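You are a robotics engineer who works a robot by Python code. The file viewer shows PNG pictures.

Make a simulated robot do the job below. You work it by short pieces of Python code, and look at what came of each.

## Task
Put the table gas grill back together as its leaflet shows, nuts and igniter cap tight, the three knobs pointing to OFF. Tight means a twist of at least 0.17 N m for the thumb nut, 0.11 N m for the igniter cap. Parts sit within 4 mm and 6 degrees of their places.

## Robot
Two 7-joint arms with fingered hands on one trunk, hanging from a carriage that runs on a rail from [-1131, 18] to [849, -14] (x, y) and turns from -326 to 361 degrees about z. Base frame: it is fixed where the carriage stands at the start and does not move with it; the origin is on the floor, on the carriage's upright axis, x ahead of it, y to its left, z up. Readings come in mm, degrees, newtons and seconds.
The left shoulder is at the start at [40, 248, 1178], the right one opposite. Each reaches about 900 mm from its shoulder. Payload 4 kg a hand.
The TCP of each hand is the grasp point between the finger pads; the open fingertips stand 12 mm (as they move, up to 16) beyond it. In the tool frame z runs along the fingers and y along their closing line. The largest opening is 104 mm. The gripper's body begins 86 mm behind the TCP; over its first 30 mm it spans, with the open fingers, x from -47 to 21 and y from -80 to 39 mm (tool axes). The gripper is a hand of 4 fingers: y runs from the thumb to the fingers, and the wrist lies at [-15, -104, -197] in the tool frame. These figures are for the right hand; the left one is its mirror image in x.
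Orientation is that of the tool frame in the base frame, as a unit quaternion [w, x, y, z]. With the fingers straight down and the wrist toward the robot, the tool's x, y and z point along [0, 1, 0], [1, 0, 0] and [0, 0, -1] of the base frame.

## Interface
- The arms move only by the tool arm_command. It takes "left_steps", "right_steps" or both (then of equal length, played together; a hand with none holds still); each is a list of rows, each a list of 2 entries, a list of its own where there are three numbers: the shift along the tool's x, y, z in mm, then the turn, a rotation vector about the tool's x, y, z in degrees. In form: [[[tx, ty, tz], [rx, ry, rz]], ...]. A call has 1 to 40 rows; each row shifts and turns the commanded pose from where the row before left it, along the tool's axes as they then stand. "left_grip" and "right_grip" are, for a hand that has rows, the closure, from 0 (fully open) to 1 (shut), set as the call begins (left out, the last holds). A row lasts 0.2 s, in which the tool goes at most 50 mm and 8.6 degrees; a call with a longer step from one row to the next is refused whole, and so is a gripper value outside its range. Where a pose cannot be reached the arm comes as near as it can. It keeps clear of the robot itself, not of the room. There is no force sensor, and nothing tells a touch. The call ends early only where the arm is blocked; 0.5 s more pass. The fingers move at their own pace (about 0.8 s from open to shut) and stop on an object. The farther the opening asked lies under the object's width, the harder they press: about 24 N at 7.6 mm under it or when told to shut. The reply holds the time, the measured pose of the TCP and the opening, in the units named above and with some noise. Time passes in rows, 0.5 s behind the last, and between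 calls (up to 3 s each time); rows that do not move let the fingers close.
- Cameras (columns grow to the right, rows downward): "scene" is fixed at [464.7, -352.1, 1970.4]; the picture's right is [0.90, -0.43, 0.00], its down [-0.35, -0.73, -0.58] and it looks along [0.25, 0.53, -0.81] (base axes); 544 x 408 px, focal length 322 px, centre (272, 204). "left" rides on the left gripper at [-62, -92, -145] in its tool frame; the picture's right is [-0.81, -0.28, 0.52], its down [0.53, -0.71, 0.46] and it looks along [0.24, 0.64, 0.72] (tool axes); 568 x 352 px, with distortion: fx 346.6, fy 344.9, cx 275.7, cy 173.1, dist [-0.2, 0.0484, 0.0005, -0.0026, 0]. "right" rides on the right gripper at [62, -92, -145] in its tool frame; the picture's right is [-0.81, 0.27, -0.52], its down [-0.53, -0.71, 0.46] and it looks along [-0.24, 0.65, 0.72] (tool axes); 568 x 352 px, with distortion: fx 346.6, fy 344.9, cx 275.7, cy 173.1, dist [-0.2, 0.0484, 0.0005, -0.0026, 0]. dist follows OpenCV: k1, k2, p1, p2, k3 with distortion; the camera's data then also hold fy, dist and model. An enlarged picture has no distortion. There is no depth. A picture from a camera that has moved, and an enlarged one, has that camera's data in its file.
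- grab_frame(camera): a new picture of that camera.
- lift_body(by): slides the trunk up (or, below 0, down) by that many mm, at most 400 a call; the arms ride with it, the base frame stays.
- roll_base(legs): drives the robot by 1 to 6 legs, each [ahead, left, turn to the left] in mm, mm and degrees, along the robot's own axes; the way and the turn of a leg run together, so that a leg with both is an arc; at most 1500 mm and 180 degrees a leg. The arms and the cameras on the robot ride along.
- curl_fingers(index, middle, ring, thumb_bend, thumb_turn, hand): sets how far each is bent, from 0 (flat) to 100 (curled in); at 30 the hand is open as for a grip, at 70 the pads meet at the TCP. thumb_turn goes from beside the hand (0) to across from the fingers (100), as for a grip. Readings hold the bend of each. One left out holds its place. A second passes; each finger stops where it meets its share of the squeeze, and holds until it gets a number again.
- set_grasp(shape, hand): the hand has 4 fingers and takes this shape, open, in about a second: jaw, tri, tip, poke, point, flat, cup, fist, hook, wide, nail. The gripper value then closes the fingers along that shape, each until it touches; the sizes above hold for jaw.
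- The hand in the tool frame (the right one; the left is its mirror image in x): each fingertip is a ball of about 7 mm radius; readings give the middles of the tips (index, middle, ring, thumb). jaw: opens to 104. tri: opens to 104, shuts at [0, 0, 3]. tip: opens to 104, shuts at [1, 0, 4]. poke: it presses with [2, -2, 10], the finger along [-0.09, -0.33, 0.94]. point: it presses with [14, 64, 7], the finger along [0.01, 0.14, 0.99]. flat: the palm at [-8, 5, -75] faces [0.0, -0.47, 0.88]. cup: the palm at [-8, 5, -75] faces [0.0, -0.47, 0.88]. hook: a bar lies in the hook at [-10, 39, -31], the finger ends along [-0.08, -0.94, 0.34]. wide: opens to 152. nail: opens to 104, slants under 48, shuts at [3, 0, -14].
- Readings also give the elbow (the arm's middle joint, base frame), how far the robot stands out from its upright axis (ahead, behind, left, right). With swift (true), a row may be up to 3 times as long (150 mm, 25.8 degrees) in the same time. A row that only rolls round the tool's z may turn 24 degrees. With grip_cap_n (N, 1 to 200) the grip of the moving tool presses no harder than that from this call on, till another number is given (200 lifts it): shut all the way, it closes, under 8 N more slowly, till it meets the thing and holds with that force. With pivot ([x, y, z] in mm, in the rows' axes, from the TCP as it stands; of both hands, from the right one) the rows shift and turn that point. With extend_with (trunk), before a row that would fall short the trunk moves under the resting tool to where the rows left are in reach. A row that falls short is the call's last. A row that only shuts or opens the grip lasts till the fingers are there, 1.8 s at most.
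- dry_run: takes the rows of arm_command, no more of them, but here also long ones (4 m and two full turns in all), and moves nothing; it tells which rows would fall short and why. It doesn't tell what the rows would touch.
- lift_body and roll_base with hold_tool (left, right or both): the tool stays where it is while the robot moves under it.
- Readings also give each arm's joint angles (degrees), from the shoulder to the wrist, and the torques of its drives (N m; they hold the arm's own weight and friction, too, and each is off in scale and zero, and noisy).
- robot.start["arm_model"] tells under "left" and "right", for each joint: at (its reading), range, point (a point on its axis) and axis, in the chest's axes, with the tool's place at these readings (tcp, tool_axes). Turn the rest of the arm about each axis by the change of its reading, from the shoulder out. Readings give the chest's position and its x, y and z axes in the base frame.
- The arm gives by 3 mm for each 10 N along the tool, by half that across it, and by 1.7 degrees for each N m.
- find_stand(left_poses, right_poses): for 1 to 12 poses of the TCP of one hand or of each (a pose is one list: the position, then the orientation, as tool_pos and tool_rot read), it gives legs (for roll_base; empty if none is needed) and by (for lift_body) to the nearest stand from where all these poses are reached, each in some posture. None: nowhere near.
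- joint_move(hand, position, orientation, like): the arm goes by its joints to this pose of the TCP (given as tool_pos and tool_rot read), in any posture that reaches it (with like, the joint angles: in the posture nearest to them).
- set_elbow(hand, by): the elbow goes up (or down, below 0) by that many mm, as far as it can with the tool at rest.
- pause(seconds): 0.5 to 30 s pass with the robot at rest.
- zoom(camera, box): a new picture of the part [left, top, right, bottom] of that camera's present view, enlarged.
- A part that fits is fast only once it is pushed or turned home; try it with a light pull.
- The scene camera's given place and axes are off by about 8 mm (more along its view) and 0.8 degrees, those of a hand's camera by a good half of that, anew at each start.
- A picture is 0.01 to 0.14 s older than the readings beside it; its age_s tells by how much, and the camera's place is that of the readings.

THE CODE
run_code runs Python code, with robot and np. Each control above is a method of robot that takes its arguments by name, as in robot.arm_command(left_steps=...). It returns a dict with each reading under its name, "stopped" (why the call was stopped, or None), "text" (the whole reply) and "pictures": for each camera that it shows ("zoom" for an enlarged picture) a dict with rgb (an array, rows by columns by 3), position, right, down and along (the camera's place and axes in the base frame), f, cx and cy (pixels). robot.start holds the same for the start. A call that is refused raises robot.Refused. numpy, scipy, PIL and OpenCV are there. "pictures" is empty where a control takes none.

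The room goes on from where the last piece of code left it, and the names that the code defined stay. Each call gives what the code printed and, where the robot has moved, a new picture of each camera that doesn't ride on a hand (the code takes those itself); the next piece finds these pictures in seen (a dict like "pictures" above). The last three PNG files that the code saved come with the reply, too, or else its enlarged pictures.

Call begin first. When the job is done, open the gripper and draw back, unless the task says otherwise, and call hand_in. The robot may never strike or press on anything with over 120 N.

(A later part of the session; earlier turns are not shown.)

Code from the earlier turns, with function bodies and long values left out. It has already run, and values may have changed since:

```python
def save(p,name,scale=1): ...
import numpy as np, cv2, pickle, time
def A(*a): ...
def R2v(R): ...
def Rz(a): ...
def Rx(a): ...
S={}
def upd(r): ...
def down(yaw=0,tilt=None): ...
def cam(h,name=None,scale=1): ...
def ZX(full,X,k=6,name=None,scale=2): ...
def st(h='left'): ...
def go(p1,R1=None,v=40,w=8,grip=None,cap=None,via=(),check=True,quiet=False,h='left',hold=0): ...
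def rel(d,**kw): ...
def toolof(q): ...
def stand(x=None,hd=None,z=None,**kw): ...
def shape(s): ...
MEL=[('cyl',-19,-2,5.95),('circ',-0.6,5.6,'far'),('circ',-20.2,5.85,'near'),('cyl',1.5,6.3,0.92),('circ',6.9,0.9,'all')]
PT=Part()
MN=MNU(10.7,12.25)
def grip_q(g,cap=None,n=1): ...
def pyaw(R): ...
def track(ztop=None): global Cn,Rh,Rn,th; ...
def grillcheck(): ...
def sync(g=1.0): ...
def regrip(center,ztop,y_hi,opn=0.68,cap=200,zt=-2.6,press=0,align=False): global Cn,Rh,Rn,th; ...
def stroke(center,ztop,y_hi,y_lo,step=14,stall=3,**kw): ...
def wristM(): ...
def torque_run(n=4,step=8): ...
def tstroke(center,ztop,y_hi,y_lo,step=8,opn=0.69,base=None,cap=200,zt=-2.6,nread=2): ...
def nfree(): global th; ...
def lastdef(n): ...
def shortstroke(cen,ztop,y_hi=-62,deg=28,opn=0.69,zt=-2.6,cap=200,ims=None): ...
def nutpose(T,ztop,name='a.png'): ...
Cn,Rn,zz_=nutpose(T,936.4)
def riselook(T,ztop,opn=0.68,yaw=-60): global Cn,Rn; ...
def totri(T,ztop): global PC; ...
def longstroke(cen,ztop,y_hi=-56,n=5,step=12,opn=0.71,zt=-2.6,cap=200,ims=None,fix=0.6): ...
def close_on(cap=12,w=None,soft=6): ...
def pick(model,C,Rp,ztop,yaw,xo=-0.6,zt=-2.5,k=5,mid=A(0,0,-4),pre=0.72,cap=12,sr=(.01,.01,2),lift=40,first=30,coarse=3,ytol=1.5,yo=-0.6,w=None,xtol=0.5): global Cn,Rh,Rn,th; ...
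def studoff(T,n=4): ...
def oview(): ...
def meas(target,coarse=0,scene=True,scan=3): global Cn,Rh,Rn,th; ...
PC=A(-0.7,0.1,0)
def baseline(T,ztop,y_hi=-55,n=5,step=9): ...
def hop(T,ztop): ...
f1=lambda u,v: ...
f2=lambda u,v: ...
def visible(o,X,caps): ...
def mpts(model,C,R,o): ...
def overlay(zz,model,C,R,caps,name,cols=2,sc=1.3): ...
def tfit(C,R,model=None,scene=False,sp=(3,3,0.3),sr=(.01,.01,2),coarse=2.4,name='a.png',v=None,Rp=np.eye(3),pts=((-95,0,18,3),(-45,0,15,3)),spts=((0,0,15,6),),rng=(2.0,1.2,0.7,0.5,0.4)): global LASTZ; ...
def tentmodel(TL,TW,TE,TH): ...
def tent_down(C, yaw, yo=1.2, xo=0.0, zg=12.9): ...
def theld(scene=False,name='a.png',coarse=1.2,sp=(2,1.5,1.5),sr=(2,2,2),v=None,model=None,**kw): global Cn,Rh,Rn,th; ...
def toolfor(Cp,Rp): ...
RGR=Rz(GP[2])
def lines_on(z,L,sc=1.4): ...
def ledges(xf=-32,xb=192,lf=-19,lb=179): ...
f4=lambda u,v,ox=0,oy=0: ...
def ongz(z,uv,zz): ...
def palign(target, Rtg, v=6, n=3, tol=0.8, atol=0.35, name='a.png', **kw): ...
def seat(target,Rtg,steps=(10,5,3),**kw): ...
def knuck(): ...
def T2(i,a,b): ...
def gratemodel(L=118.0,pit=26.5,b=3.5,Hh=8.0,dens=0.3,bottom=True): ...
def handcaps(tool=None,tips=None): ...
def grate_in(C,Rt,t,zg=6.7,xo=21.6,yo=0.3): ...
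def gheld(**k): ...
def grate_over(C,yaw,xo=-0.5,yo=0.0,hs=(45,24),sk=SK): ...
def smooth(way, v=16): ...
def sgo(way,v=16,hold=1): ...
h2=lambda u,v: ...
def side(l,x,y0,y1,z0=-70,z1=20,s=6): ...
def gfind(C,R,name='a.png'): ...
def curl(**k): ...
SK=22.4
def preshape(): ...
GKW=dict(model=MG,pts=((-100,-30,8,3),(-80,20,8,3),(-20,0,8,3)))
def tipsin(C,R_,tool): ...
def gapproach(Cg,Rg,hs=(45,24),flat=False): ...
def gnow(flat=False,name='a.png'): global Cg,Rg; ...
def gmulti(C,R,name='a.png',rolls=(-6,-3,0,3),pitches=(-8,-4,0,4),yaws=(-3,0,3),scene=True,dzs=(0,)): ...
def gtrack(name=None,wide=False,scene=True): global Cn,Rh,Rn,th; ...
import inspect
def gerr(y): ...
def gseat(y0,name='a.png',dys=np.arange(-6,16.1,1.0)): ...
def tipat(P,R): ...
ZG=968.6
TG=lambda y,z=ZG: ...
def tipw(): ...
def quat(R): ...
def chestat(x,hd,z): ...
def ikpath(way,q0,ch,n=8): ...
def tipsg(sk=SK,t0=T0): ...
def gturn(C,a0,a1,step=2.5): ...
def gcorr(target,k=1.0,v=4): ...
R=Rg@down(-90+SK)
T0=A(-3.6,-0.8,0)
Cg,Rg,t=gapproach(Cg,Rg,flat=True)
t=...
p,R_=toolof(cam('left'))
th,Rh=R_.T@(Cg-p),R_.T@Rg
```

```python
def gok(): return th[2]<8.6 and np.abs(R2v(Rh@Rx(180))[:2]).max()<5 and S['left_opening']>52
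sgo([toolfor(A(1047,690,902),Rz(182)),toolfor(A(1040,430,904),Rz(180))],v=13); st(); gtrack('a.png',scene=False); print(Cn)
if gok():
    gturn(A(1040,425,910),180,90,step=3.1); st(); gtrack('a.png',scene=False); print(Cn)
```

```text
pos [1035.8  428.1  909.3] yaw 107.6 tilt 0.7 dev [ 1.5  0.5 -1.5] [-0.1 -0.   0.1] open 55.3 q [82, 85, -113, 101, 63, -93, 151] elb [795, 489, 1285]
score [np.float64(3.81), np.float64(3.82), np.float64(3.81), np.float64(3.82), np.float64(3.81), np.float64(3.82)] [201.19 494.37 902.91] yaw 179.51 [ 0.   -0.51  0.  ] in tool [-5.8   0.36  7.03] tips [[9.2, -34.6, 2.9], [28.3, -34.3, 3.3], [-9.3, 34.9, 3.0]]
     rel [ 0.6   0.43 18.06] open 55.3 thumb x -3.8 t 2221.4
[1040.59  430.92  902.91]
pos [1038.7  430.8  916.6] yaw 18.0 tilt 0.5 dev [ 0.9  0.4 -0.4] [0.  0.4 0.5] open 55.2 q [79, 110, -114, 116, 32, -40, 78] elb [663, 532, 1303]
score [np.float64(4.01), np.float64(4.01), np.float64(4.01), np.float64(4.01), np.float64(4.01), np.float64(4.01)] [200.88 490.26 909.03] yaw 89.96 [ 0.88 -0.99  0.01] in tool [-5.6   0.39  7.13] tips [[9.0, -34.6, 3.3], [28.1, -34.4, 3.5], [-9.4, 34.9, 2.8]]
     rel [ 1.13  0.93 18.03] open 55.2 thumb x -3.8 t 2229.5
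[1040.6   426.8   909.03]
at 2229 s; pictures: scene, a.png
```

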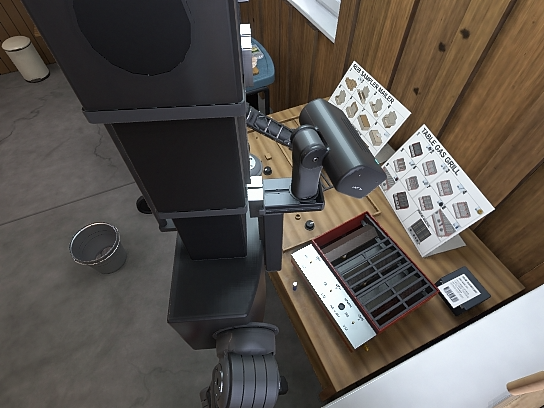

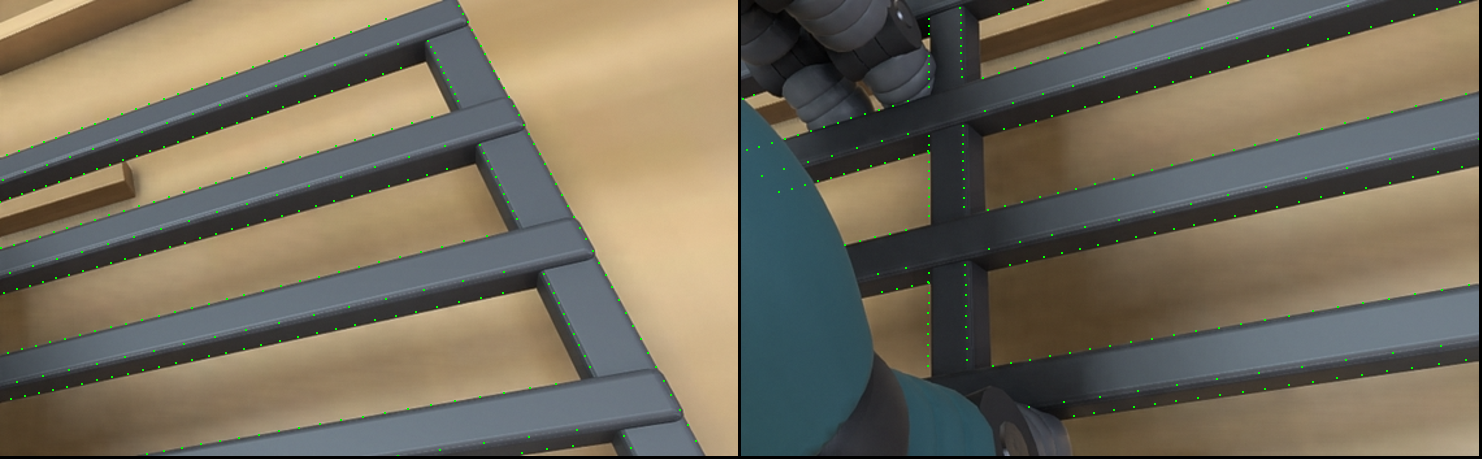

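```python
upd(robot.set_elbow(hand='left',by=-60))
gturn(A(1040,400,916),90,2,step=3.1); st(); gtrack('a.png',scene=False); print(Cn)
if gok():
    sgo([toolfor(A(1042,320,945),Rz(3)),toolfor(A(1025,225,996),RGR)],v=13); st(); gtrack('a.png',scene=False); print(Cn)
    if gok():
        sgo([toolfor(A(990,120,995),RGR),toolfor(TG(115.5,990),RGR)],v=11); st(); gtrack('a.png'); gerr(116)
```

```text
pos [1044.5  403.1  922.2] yaw -70.2 tilt 0.6 dev [-0.6  0.8 -0.9] [0.2 0.2 0.3] open 55.0 q [100, 102, -126, 88, 131, -52, -86] elb [709, 524, 1279]
score [np.float64(4.22), np.float64(4.22), np.float64(4.22), np.float64(4.22), np.float64(4.22), np.float64(4.21)] [197.4  464.44 914.98] yaw 1.98 [ 0.2   0.09 -0.  ] in tool [-6.09  0.23  7.61] tips [[9.3, -34.6, 3.6], [27.7, -33.7, 3.3], [-8.8, 35.0, 3.4]]
     rel [ 0.82 -0.04 17.83] open 55.0 thumb x -3.8 t 2238.6
[1039.15  400.78  914.98]
pos [1031.5  229.6 1002.5] yaw -67.9 tilt 0.6 dev [ 1.   2.  -1.1] [ 0.2  0.  -0.1] open 54.6 q [97, 100, -113, 116, 106, -45, -42] elb [717, 523, 1290]
score [np.float64(3.9), np.float64(3.9), np.float64(3.9), np.float64(3.89), np.float64(3.9), np.float64(3.89)] [170.9  291.89 994.34] yaw 4.12 [ 0.28 -0.71  0.  ] in tool [-5.67  0.6   8.31] tips [[9.0, -34.3, 4.2], [27.4, -33.3, 3.6], [-9.5, 35.2, 4.2]]
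     rel [ 0.72  0.72 18.09] open 54.6 thumb x -3.8 t 2243.5
[1026.17  226.7   994.34]
pos [953.3  46.4 997. ] yaw -67.7 tilt 1.0 dev [ 0.6 -0.1 -1.2] [ 0.1  0.  -0.3] open 54.4 q [92, 80, -113, 134, 68, -38, 14] elb [825, 473, 1293]
score [np.float64(7.84), np.float64(7.84), np.float64(7.84), np.float64(7.84), np.float64(7.84), np.float64(7.84)] [ 79.53 115.6  989.55] yaw 4.42 [ 0.67 -0.93  0.01] in tool [-5.89  0.16  7.55] tips [[9.3, -34.7, 3.7], [27.7, -33.7, 2.8], [-8.9, 34.9, 3.2]]
     rel [ 1.2   1.69 17.89] open 54.4 thumb x -3.8 t 2250.5
   err [ 1.23 -0.4  20.95] [ 0.67 -0.93 -0.05] dev [ 0.6 -0.1 -1.2]
at 2250 s; pictures: scene, a.png
```

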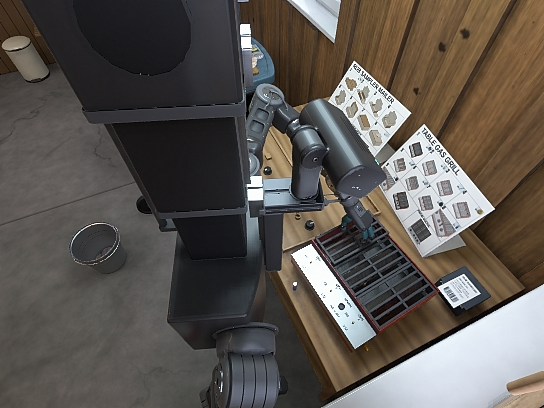

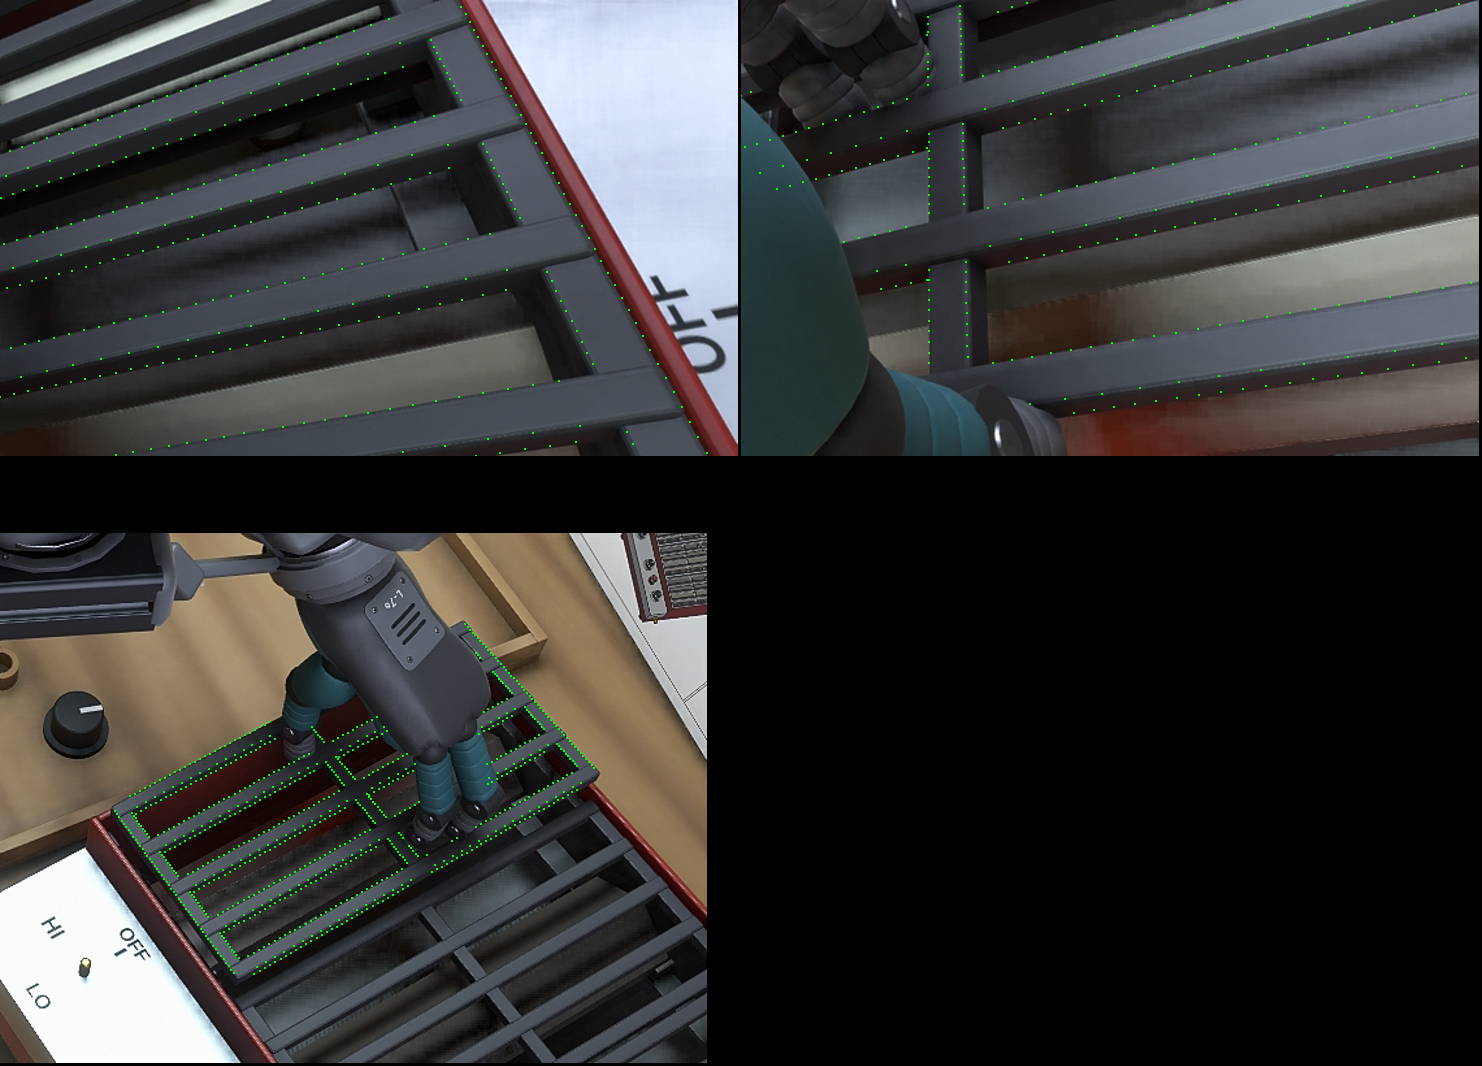

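```python
gcorr(TG(115.2,985),0.9); gtrack('a.png'); e,w=gerr(116)
if abs(e[0])<1.0 and abs(w[2])<0.4 and -2<e[1]<0.5:
    gcorr(TG(115.3,977.5),0.6,v=3); gtrack('a.png'); e,w=gerr(116)
    if np.abs(w[:2]).max()<1.2 and e[2]<10.5 and -2<e[1]<1.2:
        gcorr(TG(115.7,ZG-1.2),0.4,v=2.5); gtrack('a.png'); e,w=gerr(116)
```

```text
score [np.float64(7.78), np.float64(7.78), np.float64(7.78), np.float64(7.78), np.float64(7.78), np.float64(7.78)] [ 77.66 116.52 985.85] yaw 4.78 [ 0.19  0.18 -0.  ] in tool [-5.92  0.08  7.49] tips [[9.4, -34.8, 3.6], [27.8, -33.8, 2.7], [-8.9, 34.8, 3.2]]
     rel [ 1.2   1.69 17.94] open 54.4 thumb x -3.8 t 2251.5
   err [-0.64  0.52 17.25] [0.19 0.18 0.31] dev [ 0.2  0.9 -0.3]
at 2251 s; pictures: scene, a.png
```

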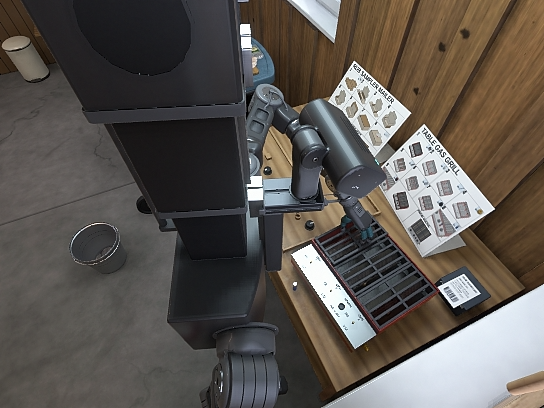

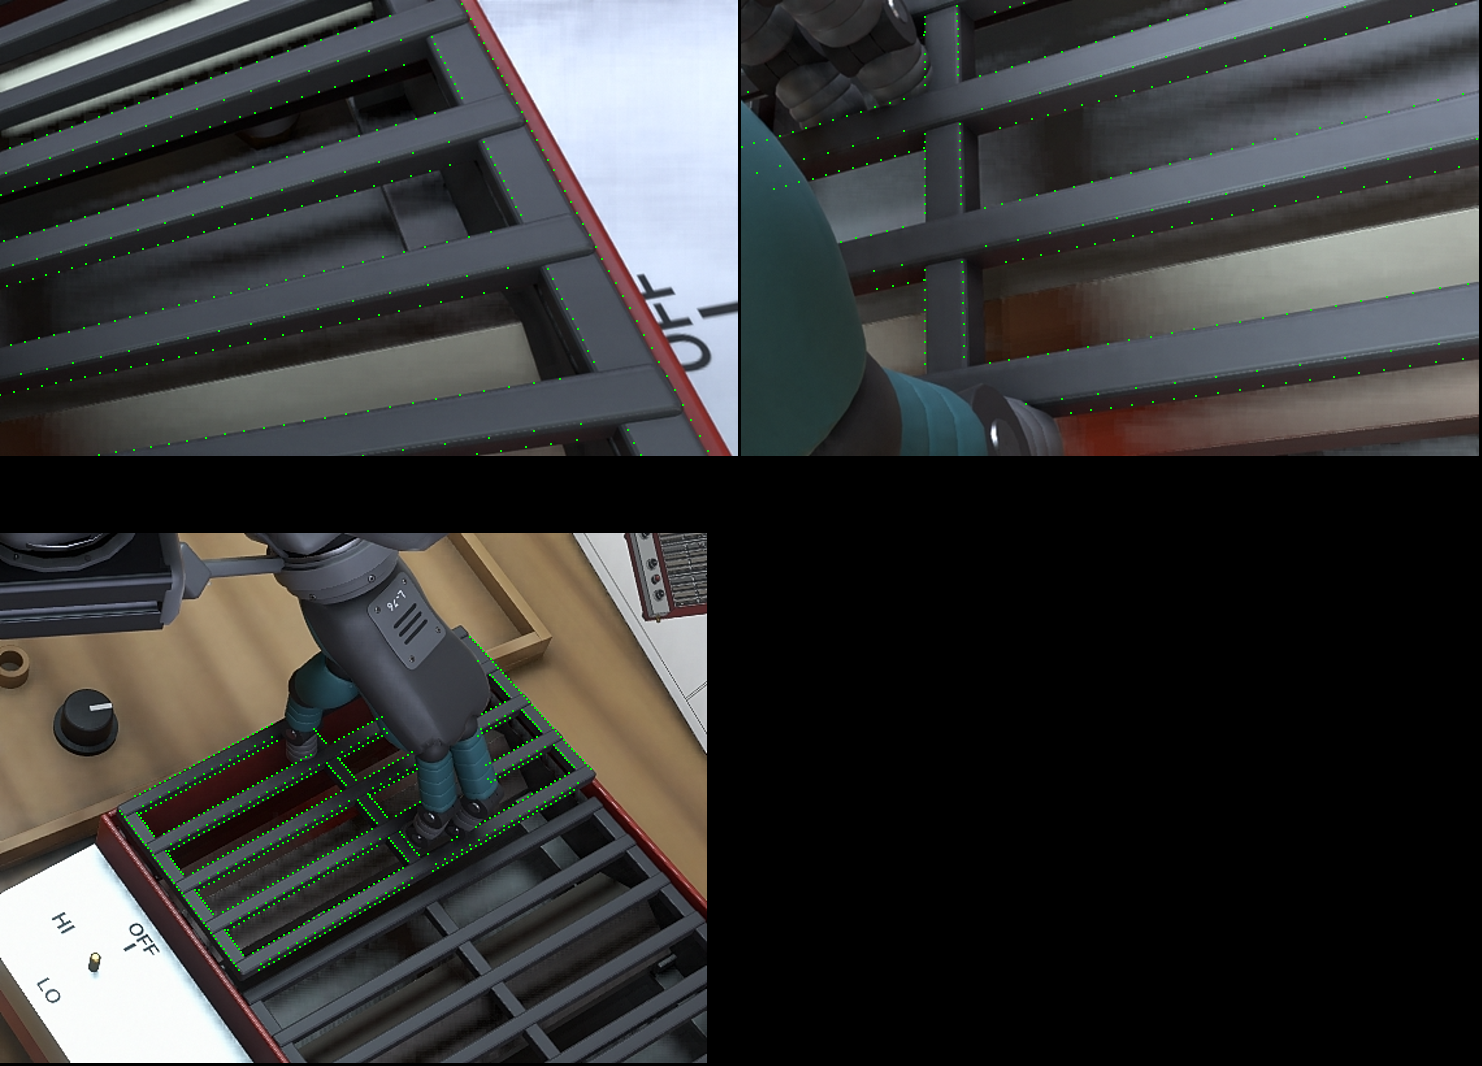

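```python
gcorr(TG(115.0,983),0.8,v=3); gtrack('a.png'); e,w=gerr(116)
if abs(e[0])<1.2 and abs(w[2])<0.45 and -2.3<e[1]<0.4:
    gcorr(TG(115.2,977),0.5,v=3); gtrack('a.png'); e,w=gerr(116)
    if np.abs(w[:2]).max()<1.2 and e[2]<10.5 and -2.3<e[1]<1.2:
        gcorr(TG(115.7,ZG-1.2),0.4,v=2.5); gtrack('a.png'); e,w=gerr(116)
```

```text
score [np.float64(7.72), np.float64(7.72), np.float64(7.72), np.float64(7.72), np.float64(7.72), np.float64(7.59)] [ 77.76 114.14 982.57] yaw 4.93 [ 0.07 -0.42  0.  ] in tool [-6.13 -0.07  7.27] tips [[9.3, -35.0, 3.4], [27.6, -34.2, 2.4], [-9.8, 35.1, 4.1]]
     rel [ 1.18  1.94 17.29] open 54.3 thumb x -5.2 t 2252.2
   err [-0.54 -1.86 13.97] [ 0.08 -0.42  0.46] dev [ 0.7 -0.3 -1.4]
at 2252 s; pictures: scene, a.png
```

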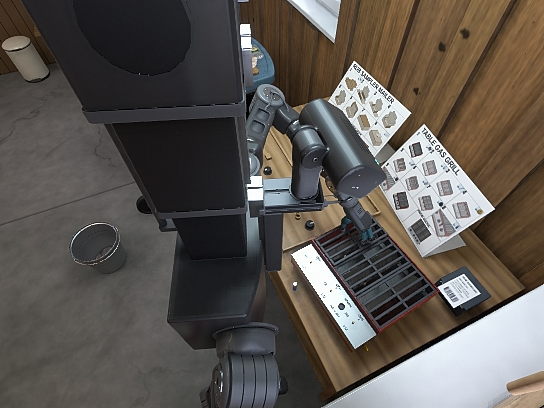

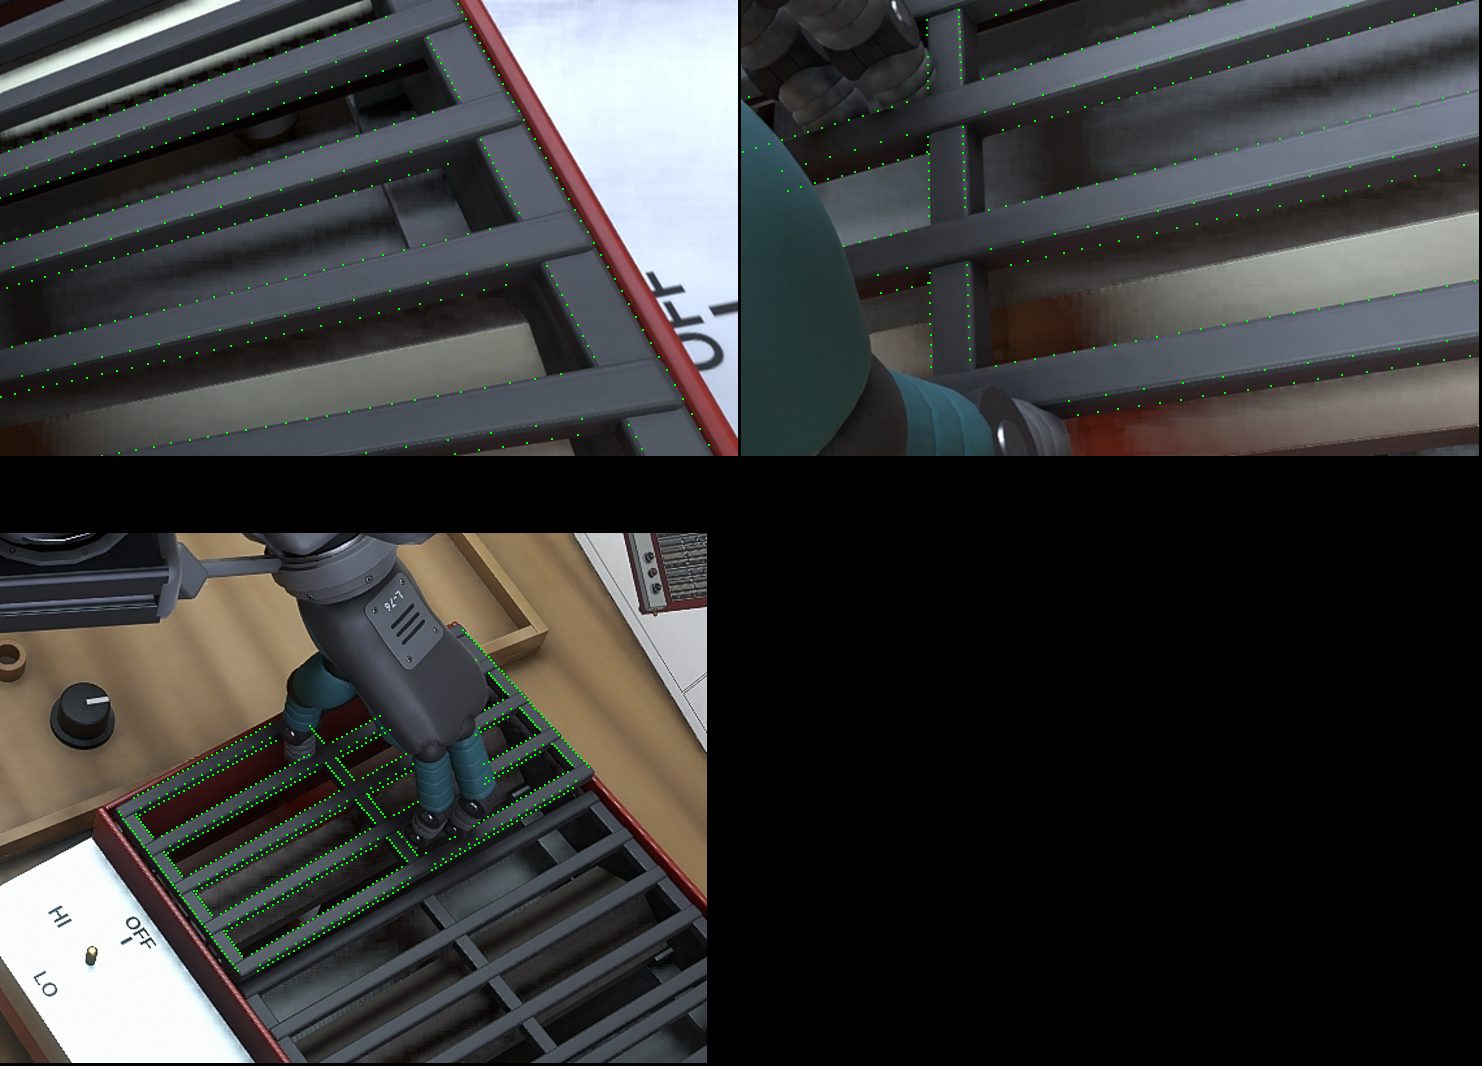

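```python
gcorr(TG(115.0,977.3),0.9,v=3); gtrack('a.png'); e,w=gerr(116)
if np.abs(w[:2]).max()<1.2 and e[2]<10.5 and -2.0<e[1]<1.2 and abs(w[2])<0.6:
    gcorr(TG(115.7,ZG-1.2),0.4,v=2.5); gtrack('a.png'); e,w=gerr(116)
```

```text
score [np.float64(7.72), np.float64(7.73), np.float64(7.72), np.float64(7.72), np.float64(7.73), np.float64(7.73)] [ 78.89 115.15 976.83] yaw 4.86 [-0.3  0.5  0. ] in tool [-6.18 -0.03  7.36] tips [[9.3, -34.9, 3.5], [27.7, -34.1, 2.6], [-9.8, 35.1, 4.1]]
     rel [ 1.16  1.54 17.31] open 54.3 thumb x -5.2 t 2252.9
   err [ 0.59 -0.85  8.23] [-0.3   0.49  0.39] dev [ 1.3  1.1 -1.6]
score [np.float64(7.98), np.float64(7.98), np.float64(7.98), np.float64(7.98), np.float64(7.98), np.float64(7.99)] [ 77.42 116.19 968.14] yaw 4.45 [ 0.06 -0.13  0.  ] in tool [-6.12  0.17  7.57] tips [[9.2, -34.7, 3.7], [27.5, -33.9, 2.6], [-9.8, 35.3, 4.4]]
     rel [ 1.24  2.29 17.26] open 54.3 thumb x -5.2 t 2254.4
   err [-0.88  0.19 -0.46] [ 0.06 -0.13 -0.02] dev [ 1.   0.  -1.2]
at 2254 s; pictures: scene, a.png
```

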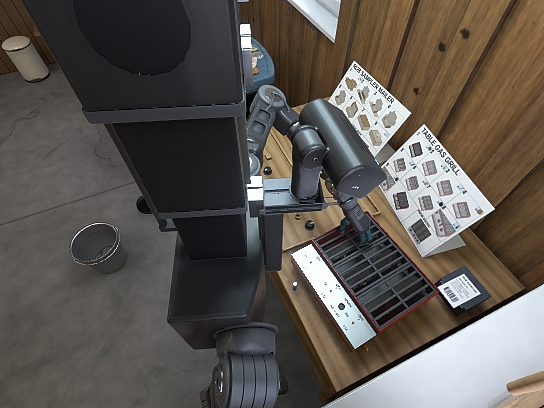

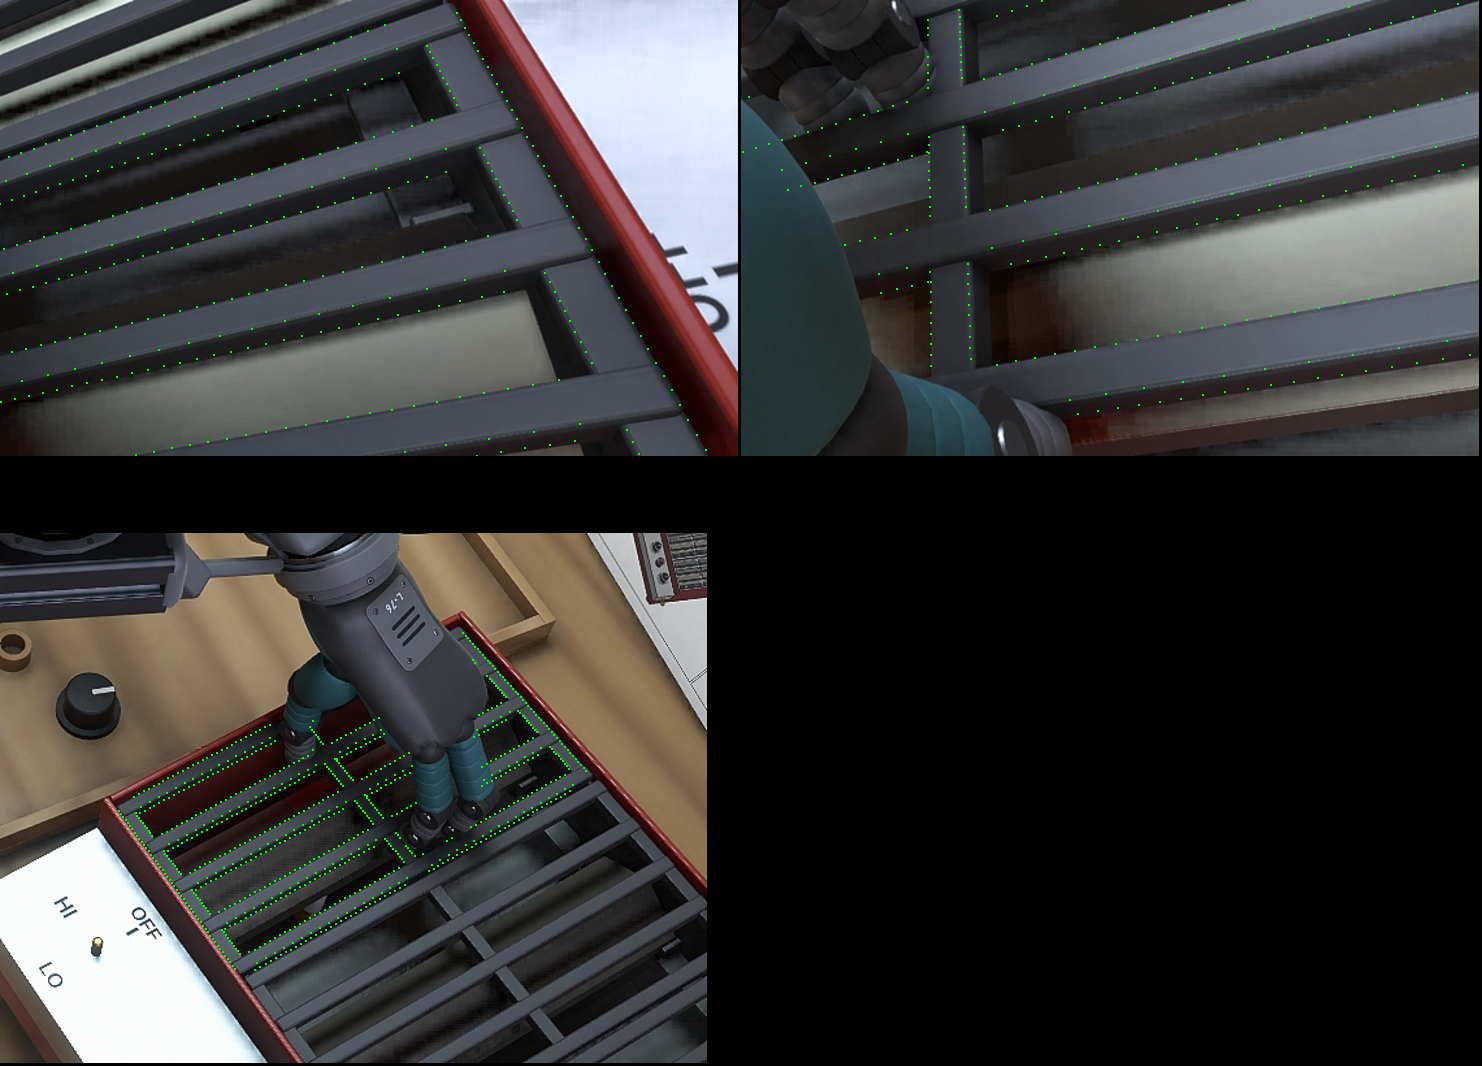

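```python
rel((0,0,-0.8),v=2,check=False,quiet=True)
grip_q(0.40,cap=2); upd(robot.pause(seconds=1)); print(S['left_fingertips'],S['left_opening'])
rel((0,0,8),v=2.5,check=False,quiet=True,hold=1); gseat(116,dys=np.arange(-4,4.1,1))
rel((0,0,45),v=7,check=False,quiet=True,hold=1); 
gseat(116,dys=np.arange(-4,4.1,1)); gseat(0,name='b.png',dys=np.arange(-4,4.1,1)); gseat(-116,name='b.png',dys=np.arange(-4,4.1,1)); st()
save(ZX(cam('scene'),TG(0),3.2),'b.png')
```

```text
[[-7.7, 39.9, 5.0], [9.2, 43.9, 3.7], [24.8, -6.5, -58.9], [-3.7, -39.3, 3.5]] 65.3
score [7.57, 7.57, 7.56, 7.22] [ 78.29 115.84 968.77] [ 0.37 -0.15 -0.49]
score [8.25, 8.1, 8.27, 8.26] [ 78.31 115.87 968.59] [ 0.1  -0.16 -0.53]
score [9.7, 9.7, 9.68, 9.71] [ 78.29  -0.4  968.58] [-0.24 -0.14 -0.18]
score [10.78, 10.78, 10.78, 10.78] [  78.94 -116.67  968.53] [-0.23 -0.05  0.13]
pos [ 951.8   46.4 1028.1] yaw -68.3 tilt 1.9 dev [-0.4  0.4 -0.1] [ 0.4  0.1 -0.1] open 62.3 q [95, 82, -111, 135, 75, -41, 10] elb [816, 478, 1300]
at 2260 s; pictures: scene, a.png, b.png
```

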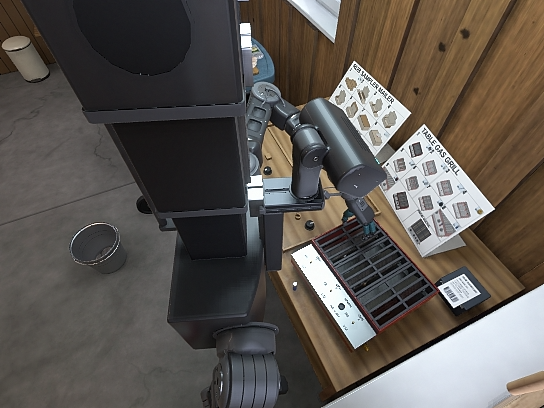

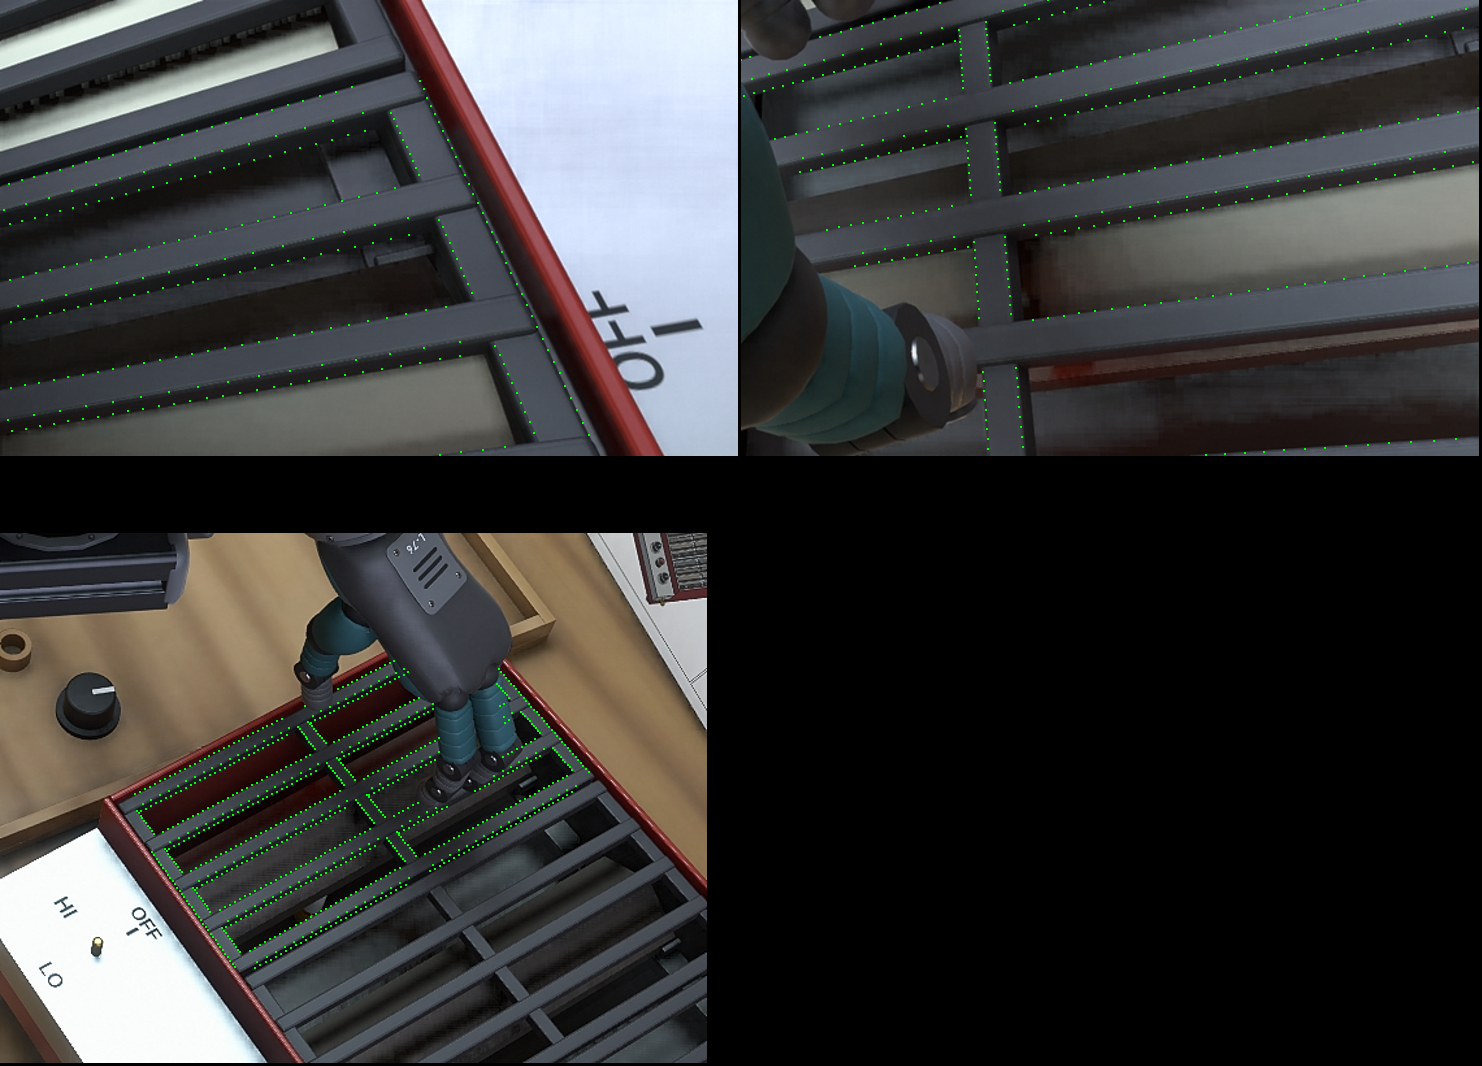

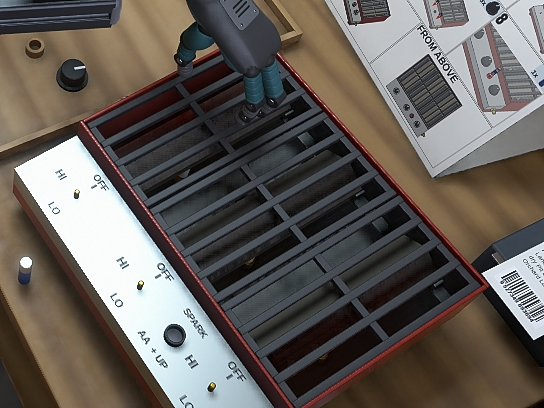

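```python
sync(); rel((0,0,20),v=20,quiet=True,check=False); grip_q(0.0,cap=200)
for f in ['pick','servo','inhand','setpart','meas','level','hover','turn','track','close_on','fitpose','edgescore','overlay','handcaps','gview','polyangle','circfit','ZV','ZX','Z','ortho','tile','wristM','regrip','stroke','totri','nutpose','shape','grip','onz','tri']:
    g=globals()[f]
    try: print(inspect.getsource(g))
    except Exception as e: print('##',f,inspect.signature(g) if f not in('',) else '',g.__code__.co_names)
print({k:(v if k!='round' and k!='rings' else str(v)[:300]) for k,v in PT.items()}, PC)
```

```text
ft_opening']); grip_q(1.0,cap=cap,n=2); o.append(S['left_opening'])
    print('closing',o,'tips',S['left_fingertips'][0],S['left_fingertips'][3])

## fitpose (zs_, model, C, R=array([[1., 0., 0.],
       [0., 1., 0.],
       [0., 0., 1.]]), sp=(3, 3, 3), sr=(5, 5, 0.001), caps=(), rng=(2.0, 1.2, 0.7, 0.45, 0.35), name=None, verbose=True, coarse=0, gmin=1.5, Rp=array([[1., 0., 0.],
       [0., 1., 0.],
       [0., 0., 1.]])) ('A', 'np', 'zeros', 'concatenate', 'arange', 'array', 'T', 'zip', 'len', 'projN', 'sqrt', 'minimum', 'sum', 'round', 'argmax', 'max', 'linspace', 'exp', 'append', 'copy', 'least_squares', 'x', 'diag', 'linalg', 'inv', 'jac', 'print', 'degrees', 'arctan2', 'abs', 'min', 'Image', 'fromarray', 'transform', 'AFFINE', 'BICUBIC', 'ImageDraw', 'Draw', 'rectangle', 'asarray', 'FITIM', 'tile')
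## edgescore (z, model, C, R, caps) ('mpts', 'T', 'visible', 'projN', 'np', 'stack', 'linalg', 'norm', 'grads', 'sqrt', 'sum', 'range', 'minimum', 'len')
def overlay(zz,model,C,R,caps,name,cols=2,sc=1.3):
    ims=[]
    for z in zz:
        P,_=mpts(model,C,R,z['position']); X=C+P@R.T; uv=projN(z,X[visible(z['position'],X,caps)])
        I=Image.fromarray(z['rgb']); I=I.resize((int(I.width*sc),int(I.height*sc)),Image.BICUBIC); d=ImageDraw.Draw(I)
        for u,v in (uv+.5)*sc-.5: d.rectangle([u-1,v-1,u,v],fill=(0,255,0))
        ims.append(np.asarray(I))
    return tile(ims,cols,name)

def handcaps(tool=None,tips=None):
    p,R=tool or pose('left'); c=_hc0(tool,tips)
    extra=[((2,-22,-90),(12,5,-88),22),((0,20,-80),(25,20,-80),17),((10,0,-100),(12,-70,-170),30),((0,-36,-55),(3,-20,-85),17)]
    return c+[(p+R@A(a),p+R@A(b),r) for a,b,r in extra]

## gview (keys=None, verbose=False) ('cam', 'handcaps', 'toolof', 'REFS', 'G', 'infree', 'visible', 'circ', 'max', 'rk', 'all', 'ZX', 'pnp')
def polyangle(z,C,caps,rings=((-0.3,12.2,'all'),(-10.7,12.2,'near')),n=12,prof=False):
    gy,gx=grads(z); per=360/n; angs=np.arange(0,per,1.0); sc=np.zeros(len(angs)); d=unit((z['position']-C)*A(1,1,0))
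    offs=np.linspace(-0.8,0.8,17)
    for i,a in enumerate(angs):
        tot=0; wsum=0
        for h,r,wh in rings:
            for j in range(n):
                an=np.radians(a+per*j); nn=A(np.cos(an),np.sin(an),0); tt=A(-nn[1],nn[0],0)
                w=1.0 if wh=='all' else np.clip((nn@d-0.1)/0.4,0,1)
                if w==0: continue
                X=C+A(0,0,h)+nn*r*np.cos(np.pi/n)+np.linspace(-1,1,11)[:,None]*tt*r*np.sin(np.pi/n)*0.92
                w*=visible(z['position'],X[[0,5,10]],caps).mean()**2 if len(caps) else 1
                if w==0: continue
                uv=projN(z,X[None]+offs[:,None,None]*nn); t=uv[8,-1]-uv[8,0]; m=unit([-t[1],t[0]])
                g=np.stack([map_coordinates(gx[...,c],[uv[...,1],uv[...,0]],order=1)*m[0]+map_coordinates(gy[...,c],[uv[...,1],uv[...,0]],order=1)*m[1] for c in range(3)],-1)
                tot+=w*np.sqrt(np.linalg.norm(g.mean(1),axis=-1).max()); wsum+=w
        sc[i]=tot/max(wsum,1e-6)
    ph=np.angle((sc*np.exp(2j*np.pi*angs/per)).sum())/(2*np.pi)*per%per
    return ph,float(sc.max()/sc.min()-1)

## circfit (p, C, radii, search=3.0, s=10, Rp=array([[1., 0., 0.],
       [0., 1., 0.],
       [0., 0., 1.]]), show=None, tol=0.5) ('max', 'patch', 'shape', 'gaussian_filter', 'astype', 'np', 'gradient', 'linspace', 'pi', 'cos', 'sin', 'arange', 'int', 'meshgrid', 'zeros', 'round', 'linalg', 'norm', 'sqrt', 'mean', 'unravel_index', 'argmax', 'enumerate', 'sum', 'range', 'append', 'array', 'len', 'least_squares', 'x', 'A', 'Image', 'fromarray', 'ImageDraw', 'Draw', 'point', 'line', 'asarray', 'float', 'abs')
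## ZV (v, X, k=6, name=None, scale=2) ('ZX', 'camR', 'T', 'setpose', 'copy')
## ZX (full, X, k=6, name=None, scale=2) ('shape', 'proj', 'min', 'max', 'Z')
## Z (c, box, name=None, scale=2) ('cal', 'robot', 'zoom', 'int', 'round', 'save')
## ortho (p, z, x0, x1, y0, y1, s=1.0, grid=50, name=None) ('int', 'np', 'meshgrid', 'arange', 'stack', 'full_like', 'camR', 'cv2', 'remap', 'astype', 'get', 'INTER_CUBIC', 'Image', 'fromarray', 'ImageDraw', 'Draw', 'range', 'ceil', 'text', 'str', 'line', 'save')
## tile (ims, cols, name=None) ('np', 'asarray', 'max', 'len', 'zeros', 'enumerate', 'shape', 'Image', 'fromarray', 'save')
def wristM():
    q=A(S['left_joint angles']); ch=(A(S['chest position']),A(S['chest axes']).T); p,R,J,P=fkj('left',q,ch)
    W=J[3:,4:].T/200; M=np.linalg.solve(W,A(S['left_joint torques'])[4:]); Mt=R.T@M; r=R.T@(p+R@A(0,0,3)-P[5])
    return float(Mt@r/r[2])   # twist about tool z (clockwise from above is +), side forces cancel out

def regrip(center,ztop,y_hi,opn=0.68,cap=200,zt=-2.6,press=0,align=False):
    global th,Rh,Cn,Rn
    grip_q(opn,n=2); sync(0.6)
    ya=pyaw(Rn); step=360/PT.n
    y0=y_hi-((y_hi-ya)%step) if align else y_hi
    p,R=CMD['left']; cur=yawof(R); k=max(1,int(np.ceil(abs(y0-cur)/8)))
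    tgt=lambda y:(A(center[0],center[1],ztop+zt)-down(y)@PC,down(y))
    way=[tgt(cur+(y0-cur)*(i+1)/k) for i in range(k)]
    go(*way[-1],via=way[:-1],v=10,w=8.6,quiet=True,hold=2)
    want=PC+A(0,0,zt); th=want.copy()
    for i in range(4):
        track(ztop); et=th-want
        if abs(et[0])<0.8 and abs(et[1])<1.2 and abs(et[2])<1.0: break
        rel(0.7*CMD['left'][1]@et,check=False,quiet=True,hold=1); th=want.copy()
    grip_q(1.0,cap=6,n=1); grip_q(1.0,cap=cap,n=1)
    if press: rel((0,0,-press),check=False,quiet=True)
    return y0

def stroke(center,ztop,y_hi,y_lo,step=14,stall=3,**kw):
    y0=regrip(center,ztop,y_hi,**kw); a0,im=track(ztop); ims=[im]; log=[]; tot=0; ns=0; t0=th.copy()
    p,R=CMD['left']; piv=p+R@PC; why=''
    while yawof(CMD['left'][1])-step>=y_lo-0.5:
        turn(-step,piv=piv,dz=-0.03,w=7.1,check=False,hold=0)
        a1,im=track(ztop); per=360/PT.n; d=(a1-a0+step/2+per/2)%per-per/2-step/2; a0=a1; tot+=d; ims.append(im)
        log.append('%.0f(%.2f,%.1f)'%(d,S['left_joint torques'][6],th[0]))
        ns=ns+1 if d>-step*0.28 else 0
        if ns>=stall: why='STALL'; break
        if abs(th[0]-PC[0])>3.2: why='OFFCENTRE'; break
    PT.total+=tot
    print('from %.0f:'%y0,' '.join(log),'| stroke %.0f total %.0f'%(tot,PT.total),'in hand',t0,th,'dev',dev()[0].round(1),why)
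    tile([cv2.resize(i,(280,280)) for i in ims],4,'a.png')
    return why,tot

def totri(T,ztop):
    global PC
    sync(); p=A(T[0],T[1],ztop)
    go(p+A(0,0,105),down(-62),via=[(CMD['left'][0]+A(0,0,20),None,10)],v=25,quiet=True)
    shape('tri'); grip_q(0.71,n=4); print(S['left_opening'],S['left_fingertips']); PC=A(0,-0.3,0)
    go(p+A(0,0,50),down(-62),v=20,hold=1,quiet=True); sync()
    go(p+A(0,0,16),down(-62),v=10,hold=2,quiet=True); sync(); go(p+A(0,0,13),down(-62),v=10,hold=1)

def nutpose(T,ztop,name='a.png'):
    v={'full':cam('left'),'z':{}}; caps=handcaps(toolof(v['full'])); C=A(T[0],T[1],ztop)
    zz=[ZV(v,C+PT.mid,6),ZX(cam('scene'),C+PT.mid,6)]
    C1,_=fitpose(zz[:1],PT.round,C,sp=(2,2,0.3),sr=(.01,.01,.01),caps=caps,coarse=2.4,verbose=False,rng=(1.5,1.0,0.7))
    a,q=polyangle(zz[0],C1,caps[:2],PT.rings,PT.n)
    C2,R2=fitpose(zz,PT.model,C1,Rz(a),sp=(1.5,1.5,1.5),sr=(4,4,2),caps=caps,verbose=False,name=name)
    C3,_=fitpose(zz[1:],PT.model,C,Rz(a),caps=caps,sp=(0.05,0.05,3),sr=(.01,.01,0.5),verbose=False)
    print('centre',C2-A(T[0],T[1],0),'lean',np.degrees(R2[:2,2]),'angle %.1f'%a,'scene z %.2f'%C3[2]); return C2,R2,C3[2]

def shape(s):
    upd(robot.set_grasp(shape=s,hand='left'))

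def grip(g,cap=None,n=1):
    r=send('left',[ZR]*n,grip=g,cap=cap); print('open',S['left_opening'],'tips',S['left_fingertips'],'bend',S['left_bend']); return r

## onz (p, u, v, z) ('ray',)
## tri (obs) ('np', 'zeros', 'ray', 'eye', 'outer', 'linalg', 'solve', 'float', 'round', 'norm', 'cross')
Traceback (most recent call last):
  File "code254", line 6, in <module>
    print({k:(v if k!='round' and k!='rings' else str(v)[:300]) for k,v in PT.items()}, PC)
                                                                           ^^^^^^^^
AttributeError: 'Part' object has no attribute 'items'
at 2262 s; pictures: scene
```

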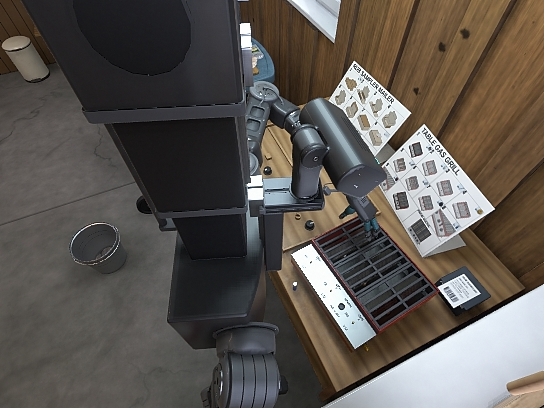

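```python
print(MEL[:6],MN[:3])
go((960,200,1060),down(-60),v=35,quiet=True); stand(x=400); stand(hd=-16); sync()
upd(robot.set_elbow(hand='left',by=-40)); sync()
go((885,240,990),down(-50),v=30,hold=1); 
f=cam('left'); save(f,'b.png'); z1=ZX(f,A(890,205,880),6,'a.png'); s=cam('scene'); zs1=ZX(s,A(890,205,880),6,'c.png')
```

```text
[('cyl', -19, -2, 5.95), ('circ', -0.6, 5.6, 'far'), ('circ', -20.2, 5.85, 'near'), ('cyl', 1.5, 6.3, 0.92), ('circ', 6.9, 0.9, 'all')] [('poly', -0.3, 12.25, 12, 'all'), ('circ', 0, 3.7, 'all'), ('poly', -10.7, 12.25, 12, 'near')]
base [403.4, -7.1, -21.0] [401.1, -6.5, 1302.6]
pos [ 856.2  201.4 1059.2] yaw -60.0 tilt 0.2 dev [0.5 0.  0.3] [-0.  -0.1  0.1] open 102.7 q [104, 113, -110, 137, 91, -53, -17] elb [554, 533, 1267]
base [397.1, -7.9, -15.9] [401.1, -6.6, 1302.6]
pos [ 835.4  240.7 1058.3] yaw -54.9 tilt 0.1 dev [ 0.3 -0.5 -0.7] [ 0. -0.  0.] open 102.7 q [104, 113, -110, 137, 91, -53, -17] elb [501, 544, 1268]
pos [884.8 240.7 991.3] yaw -50.0 tilt 0.3 dev [-0.2  0.7  1.3] [-0.3  0.  -0. ] open 102.7 q [106, 103, -125, 127, 82, -40, -11] elb [557, 543, 1273]
at 2269 s; pictures: scene, b.png, a.png, c.png
```

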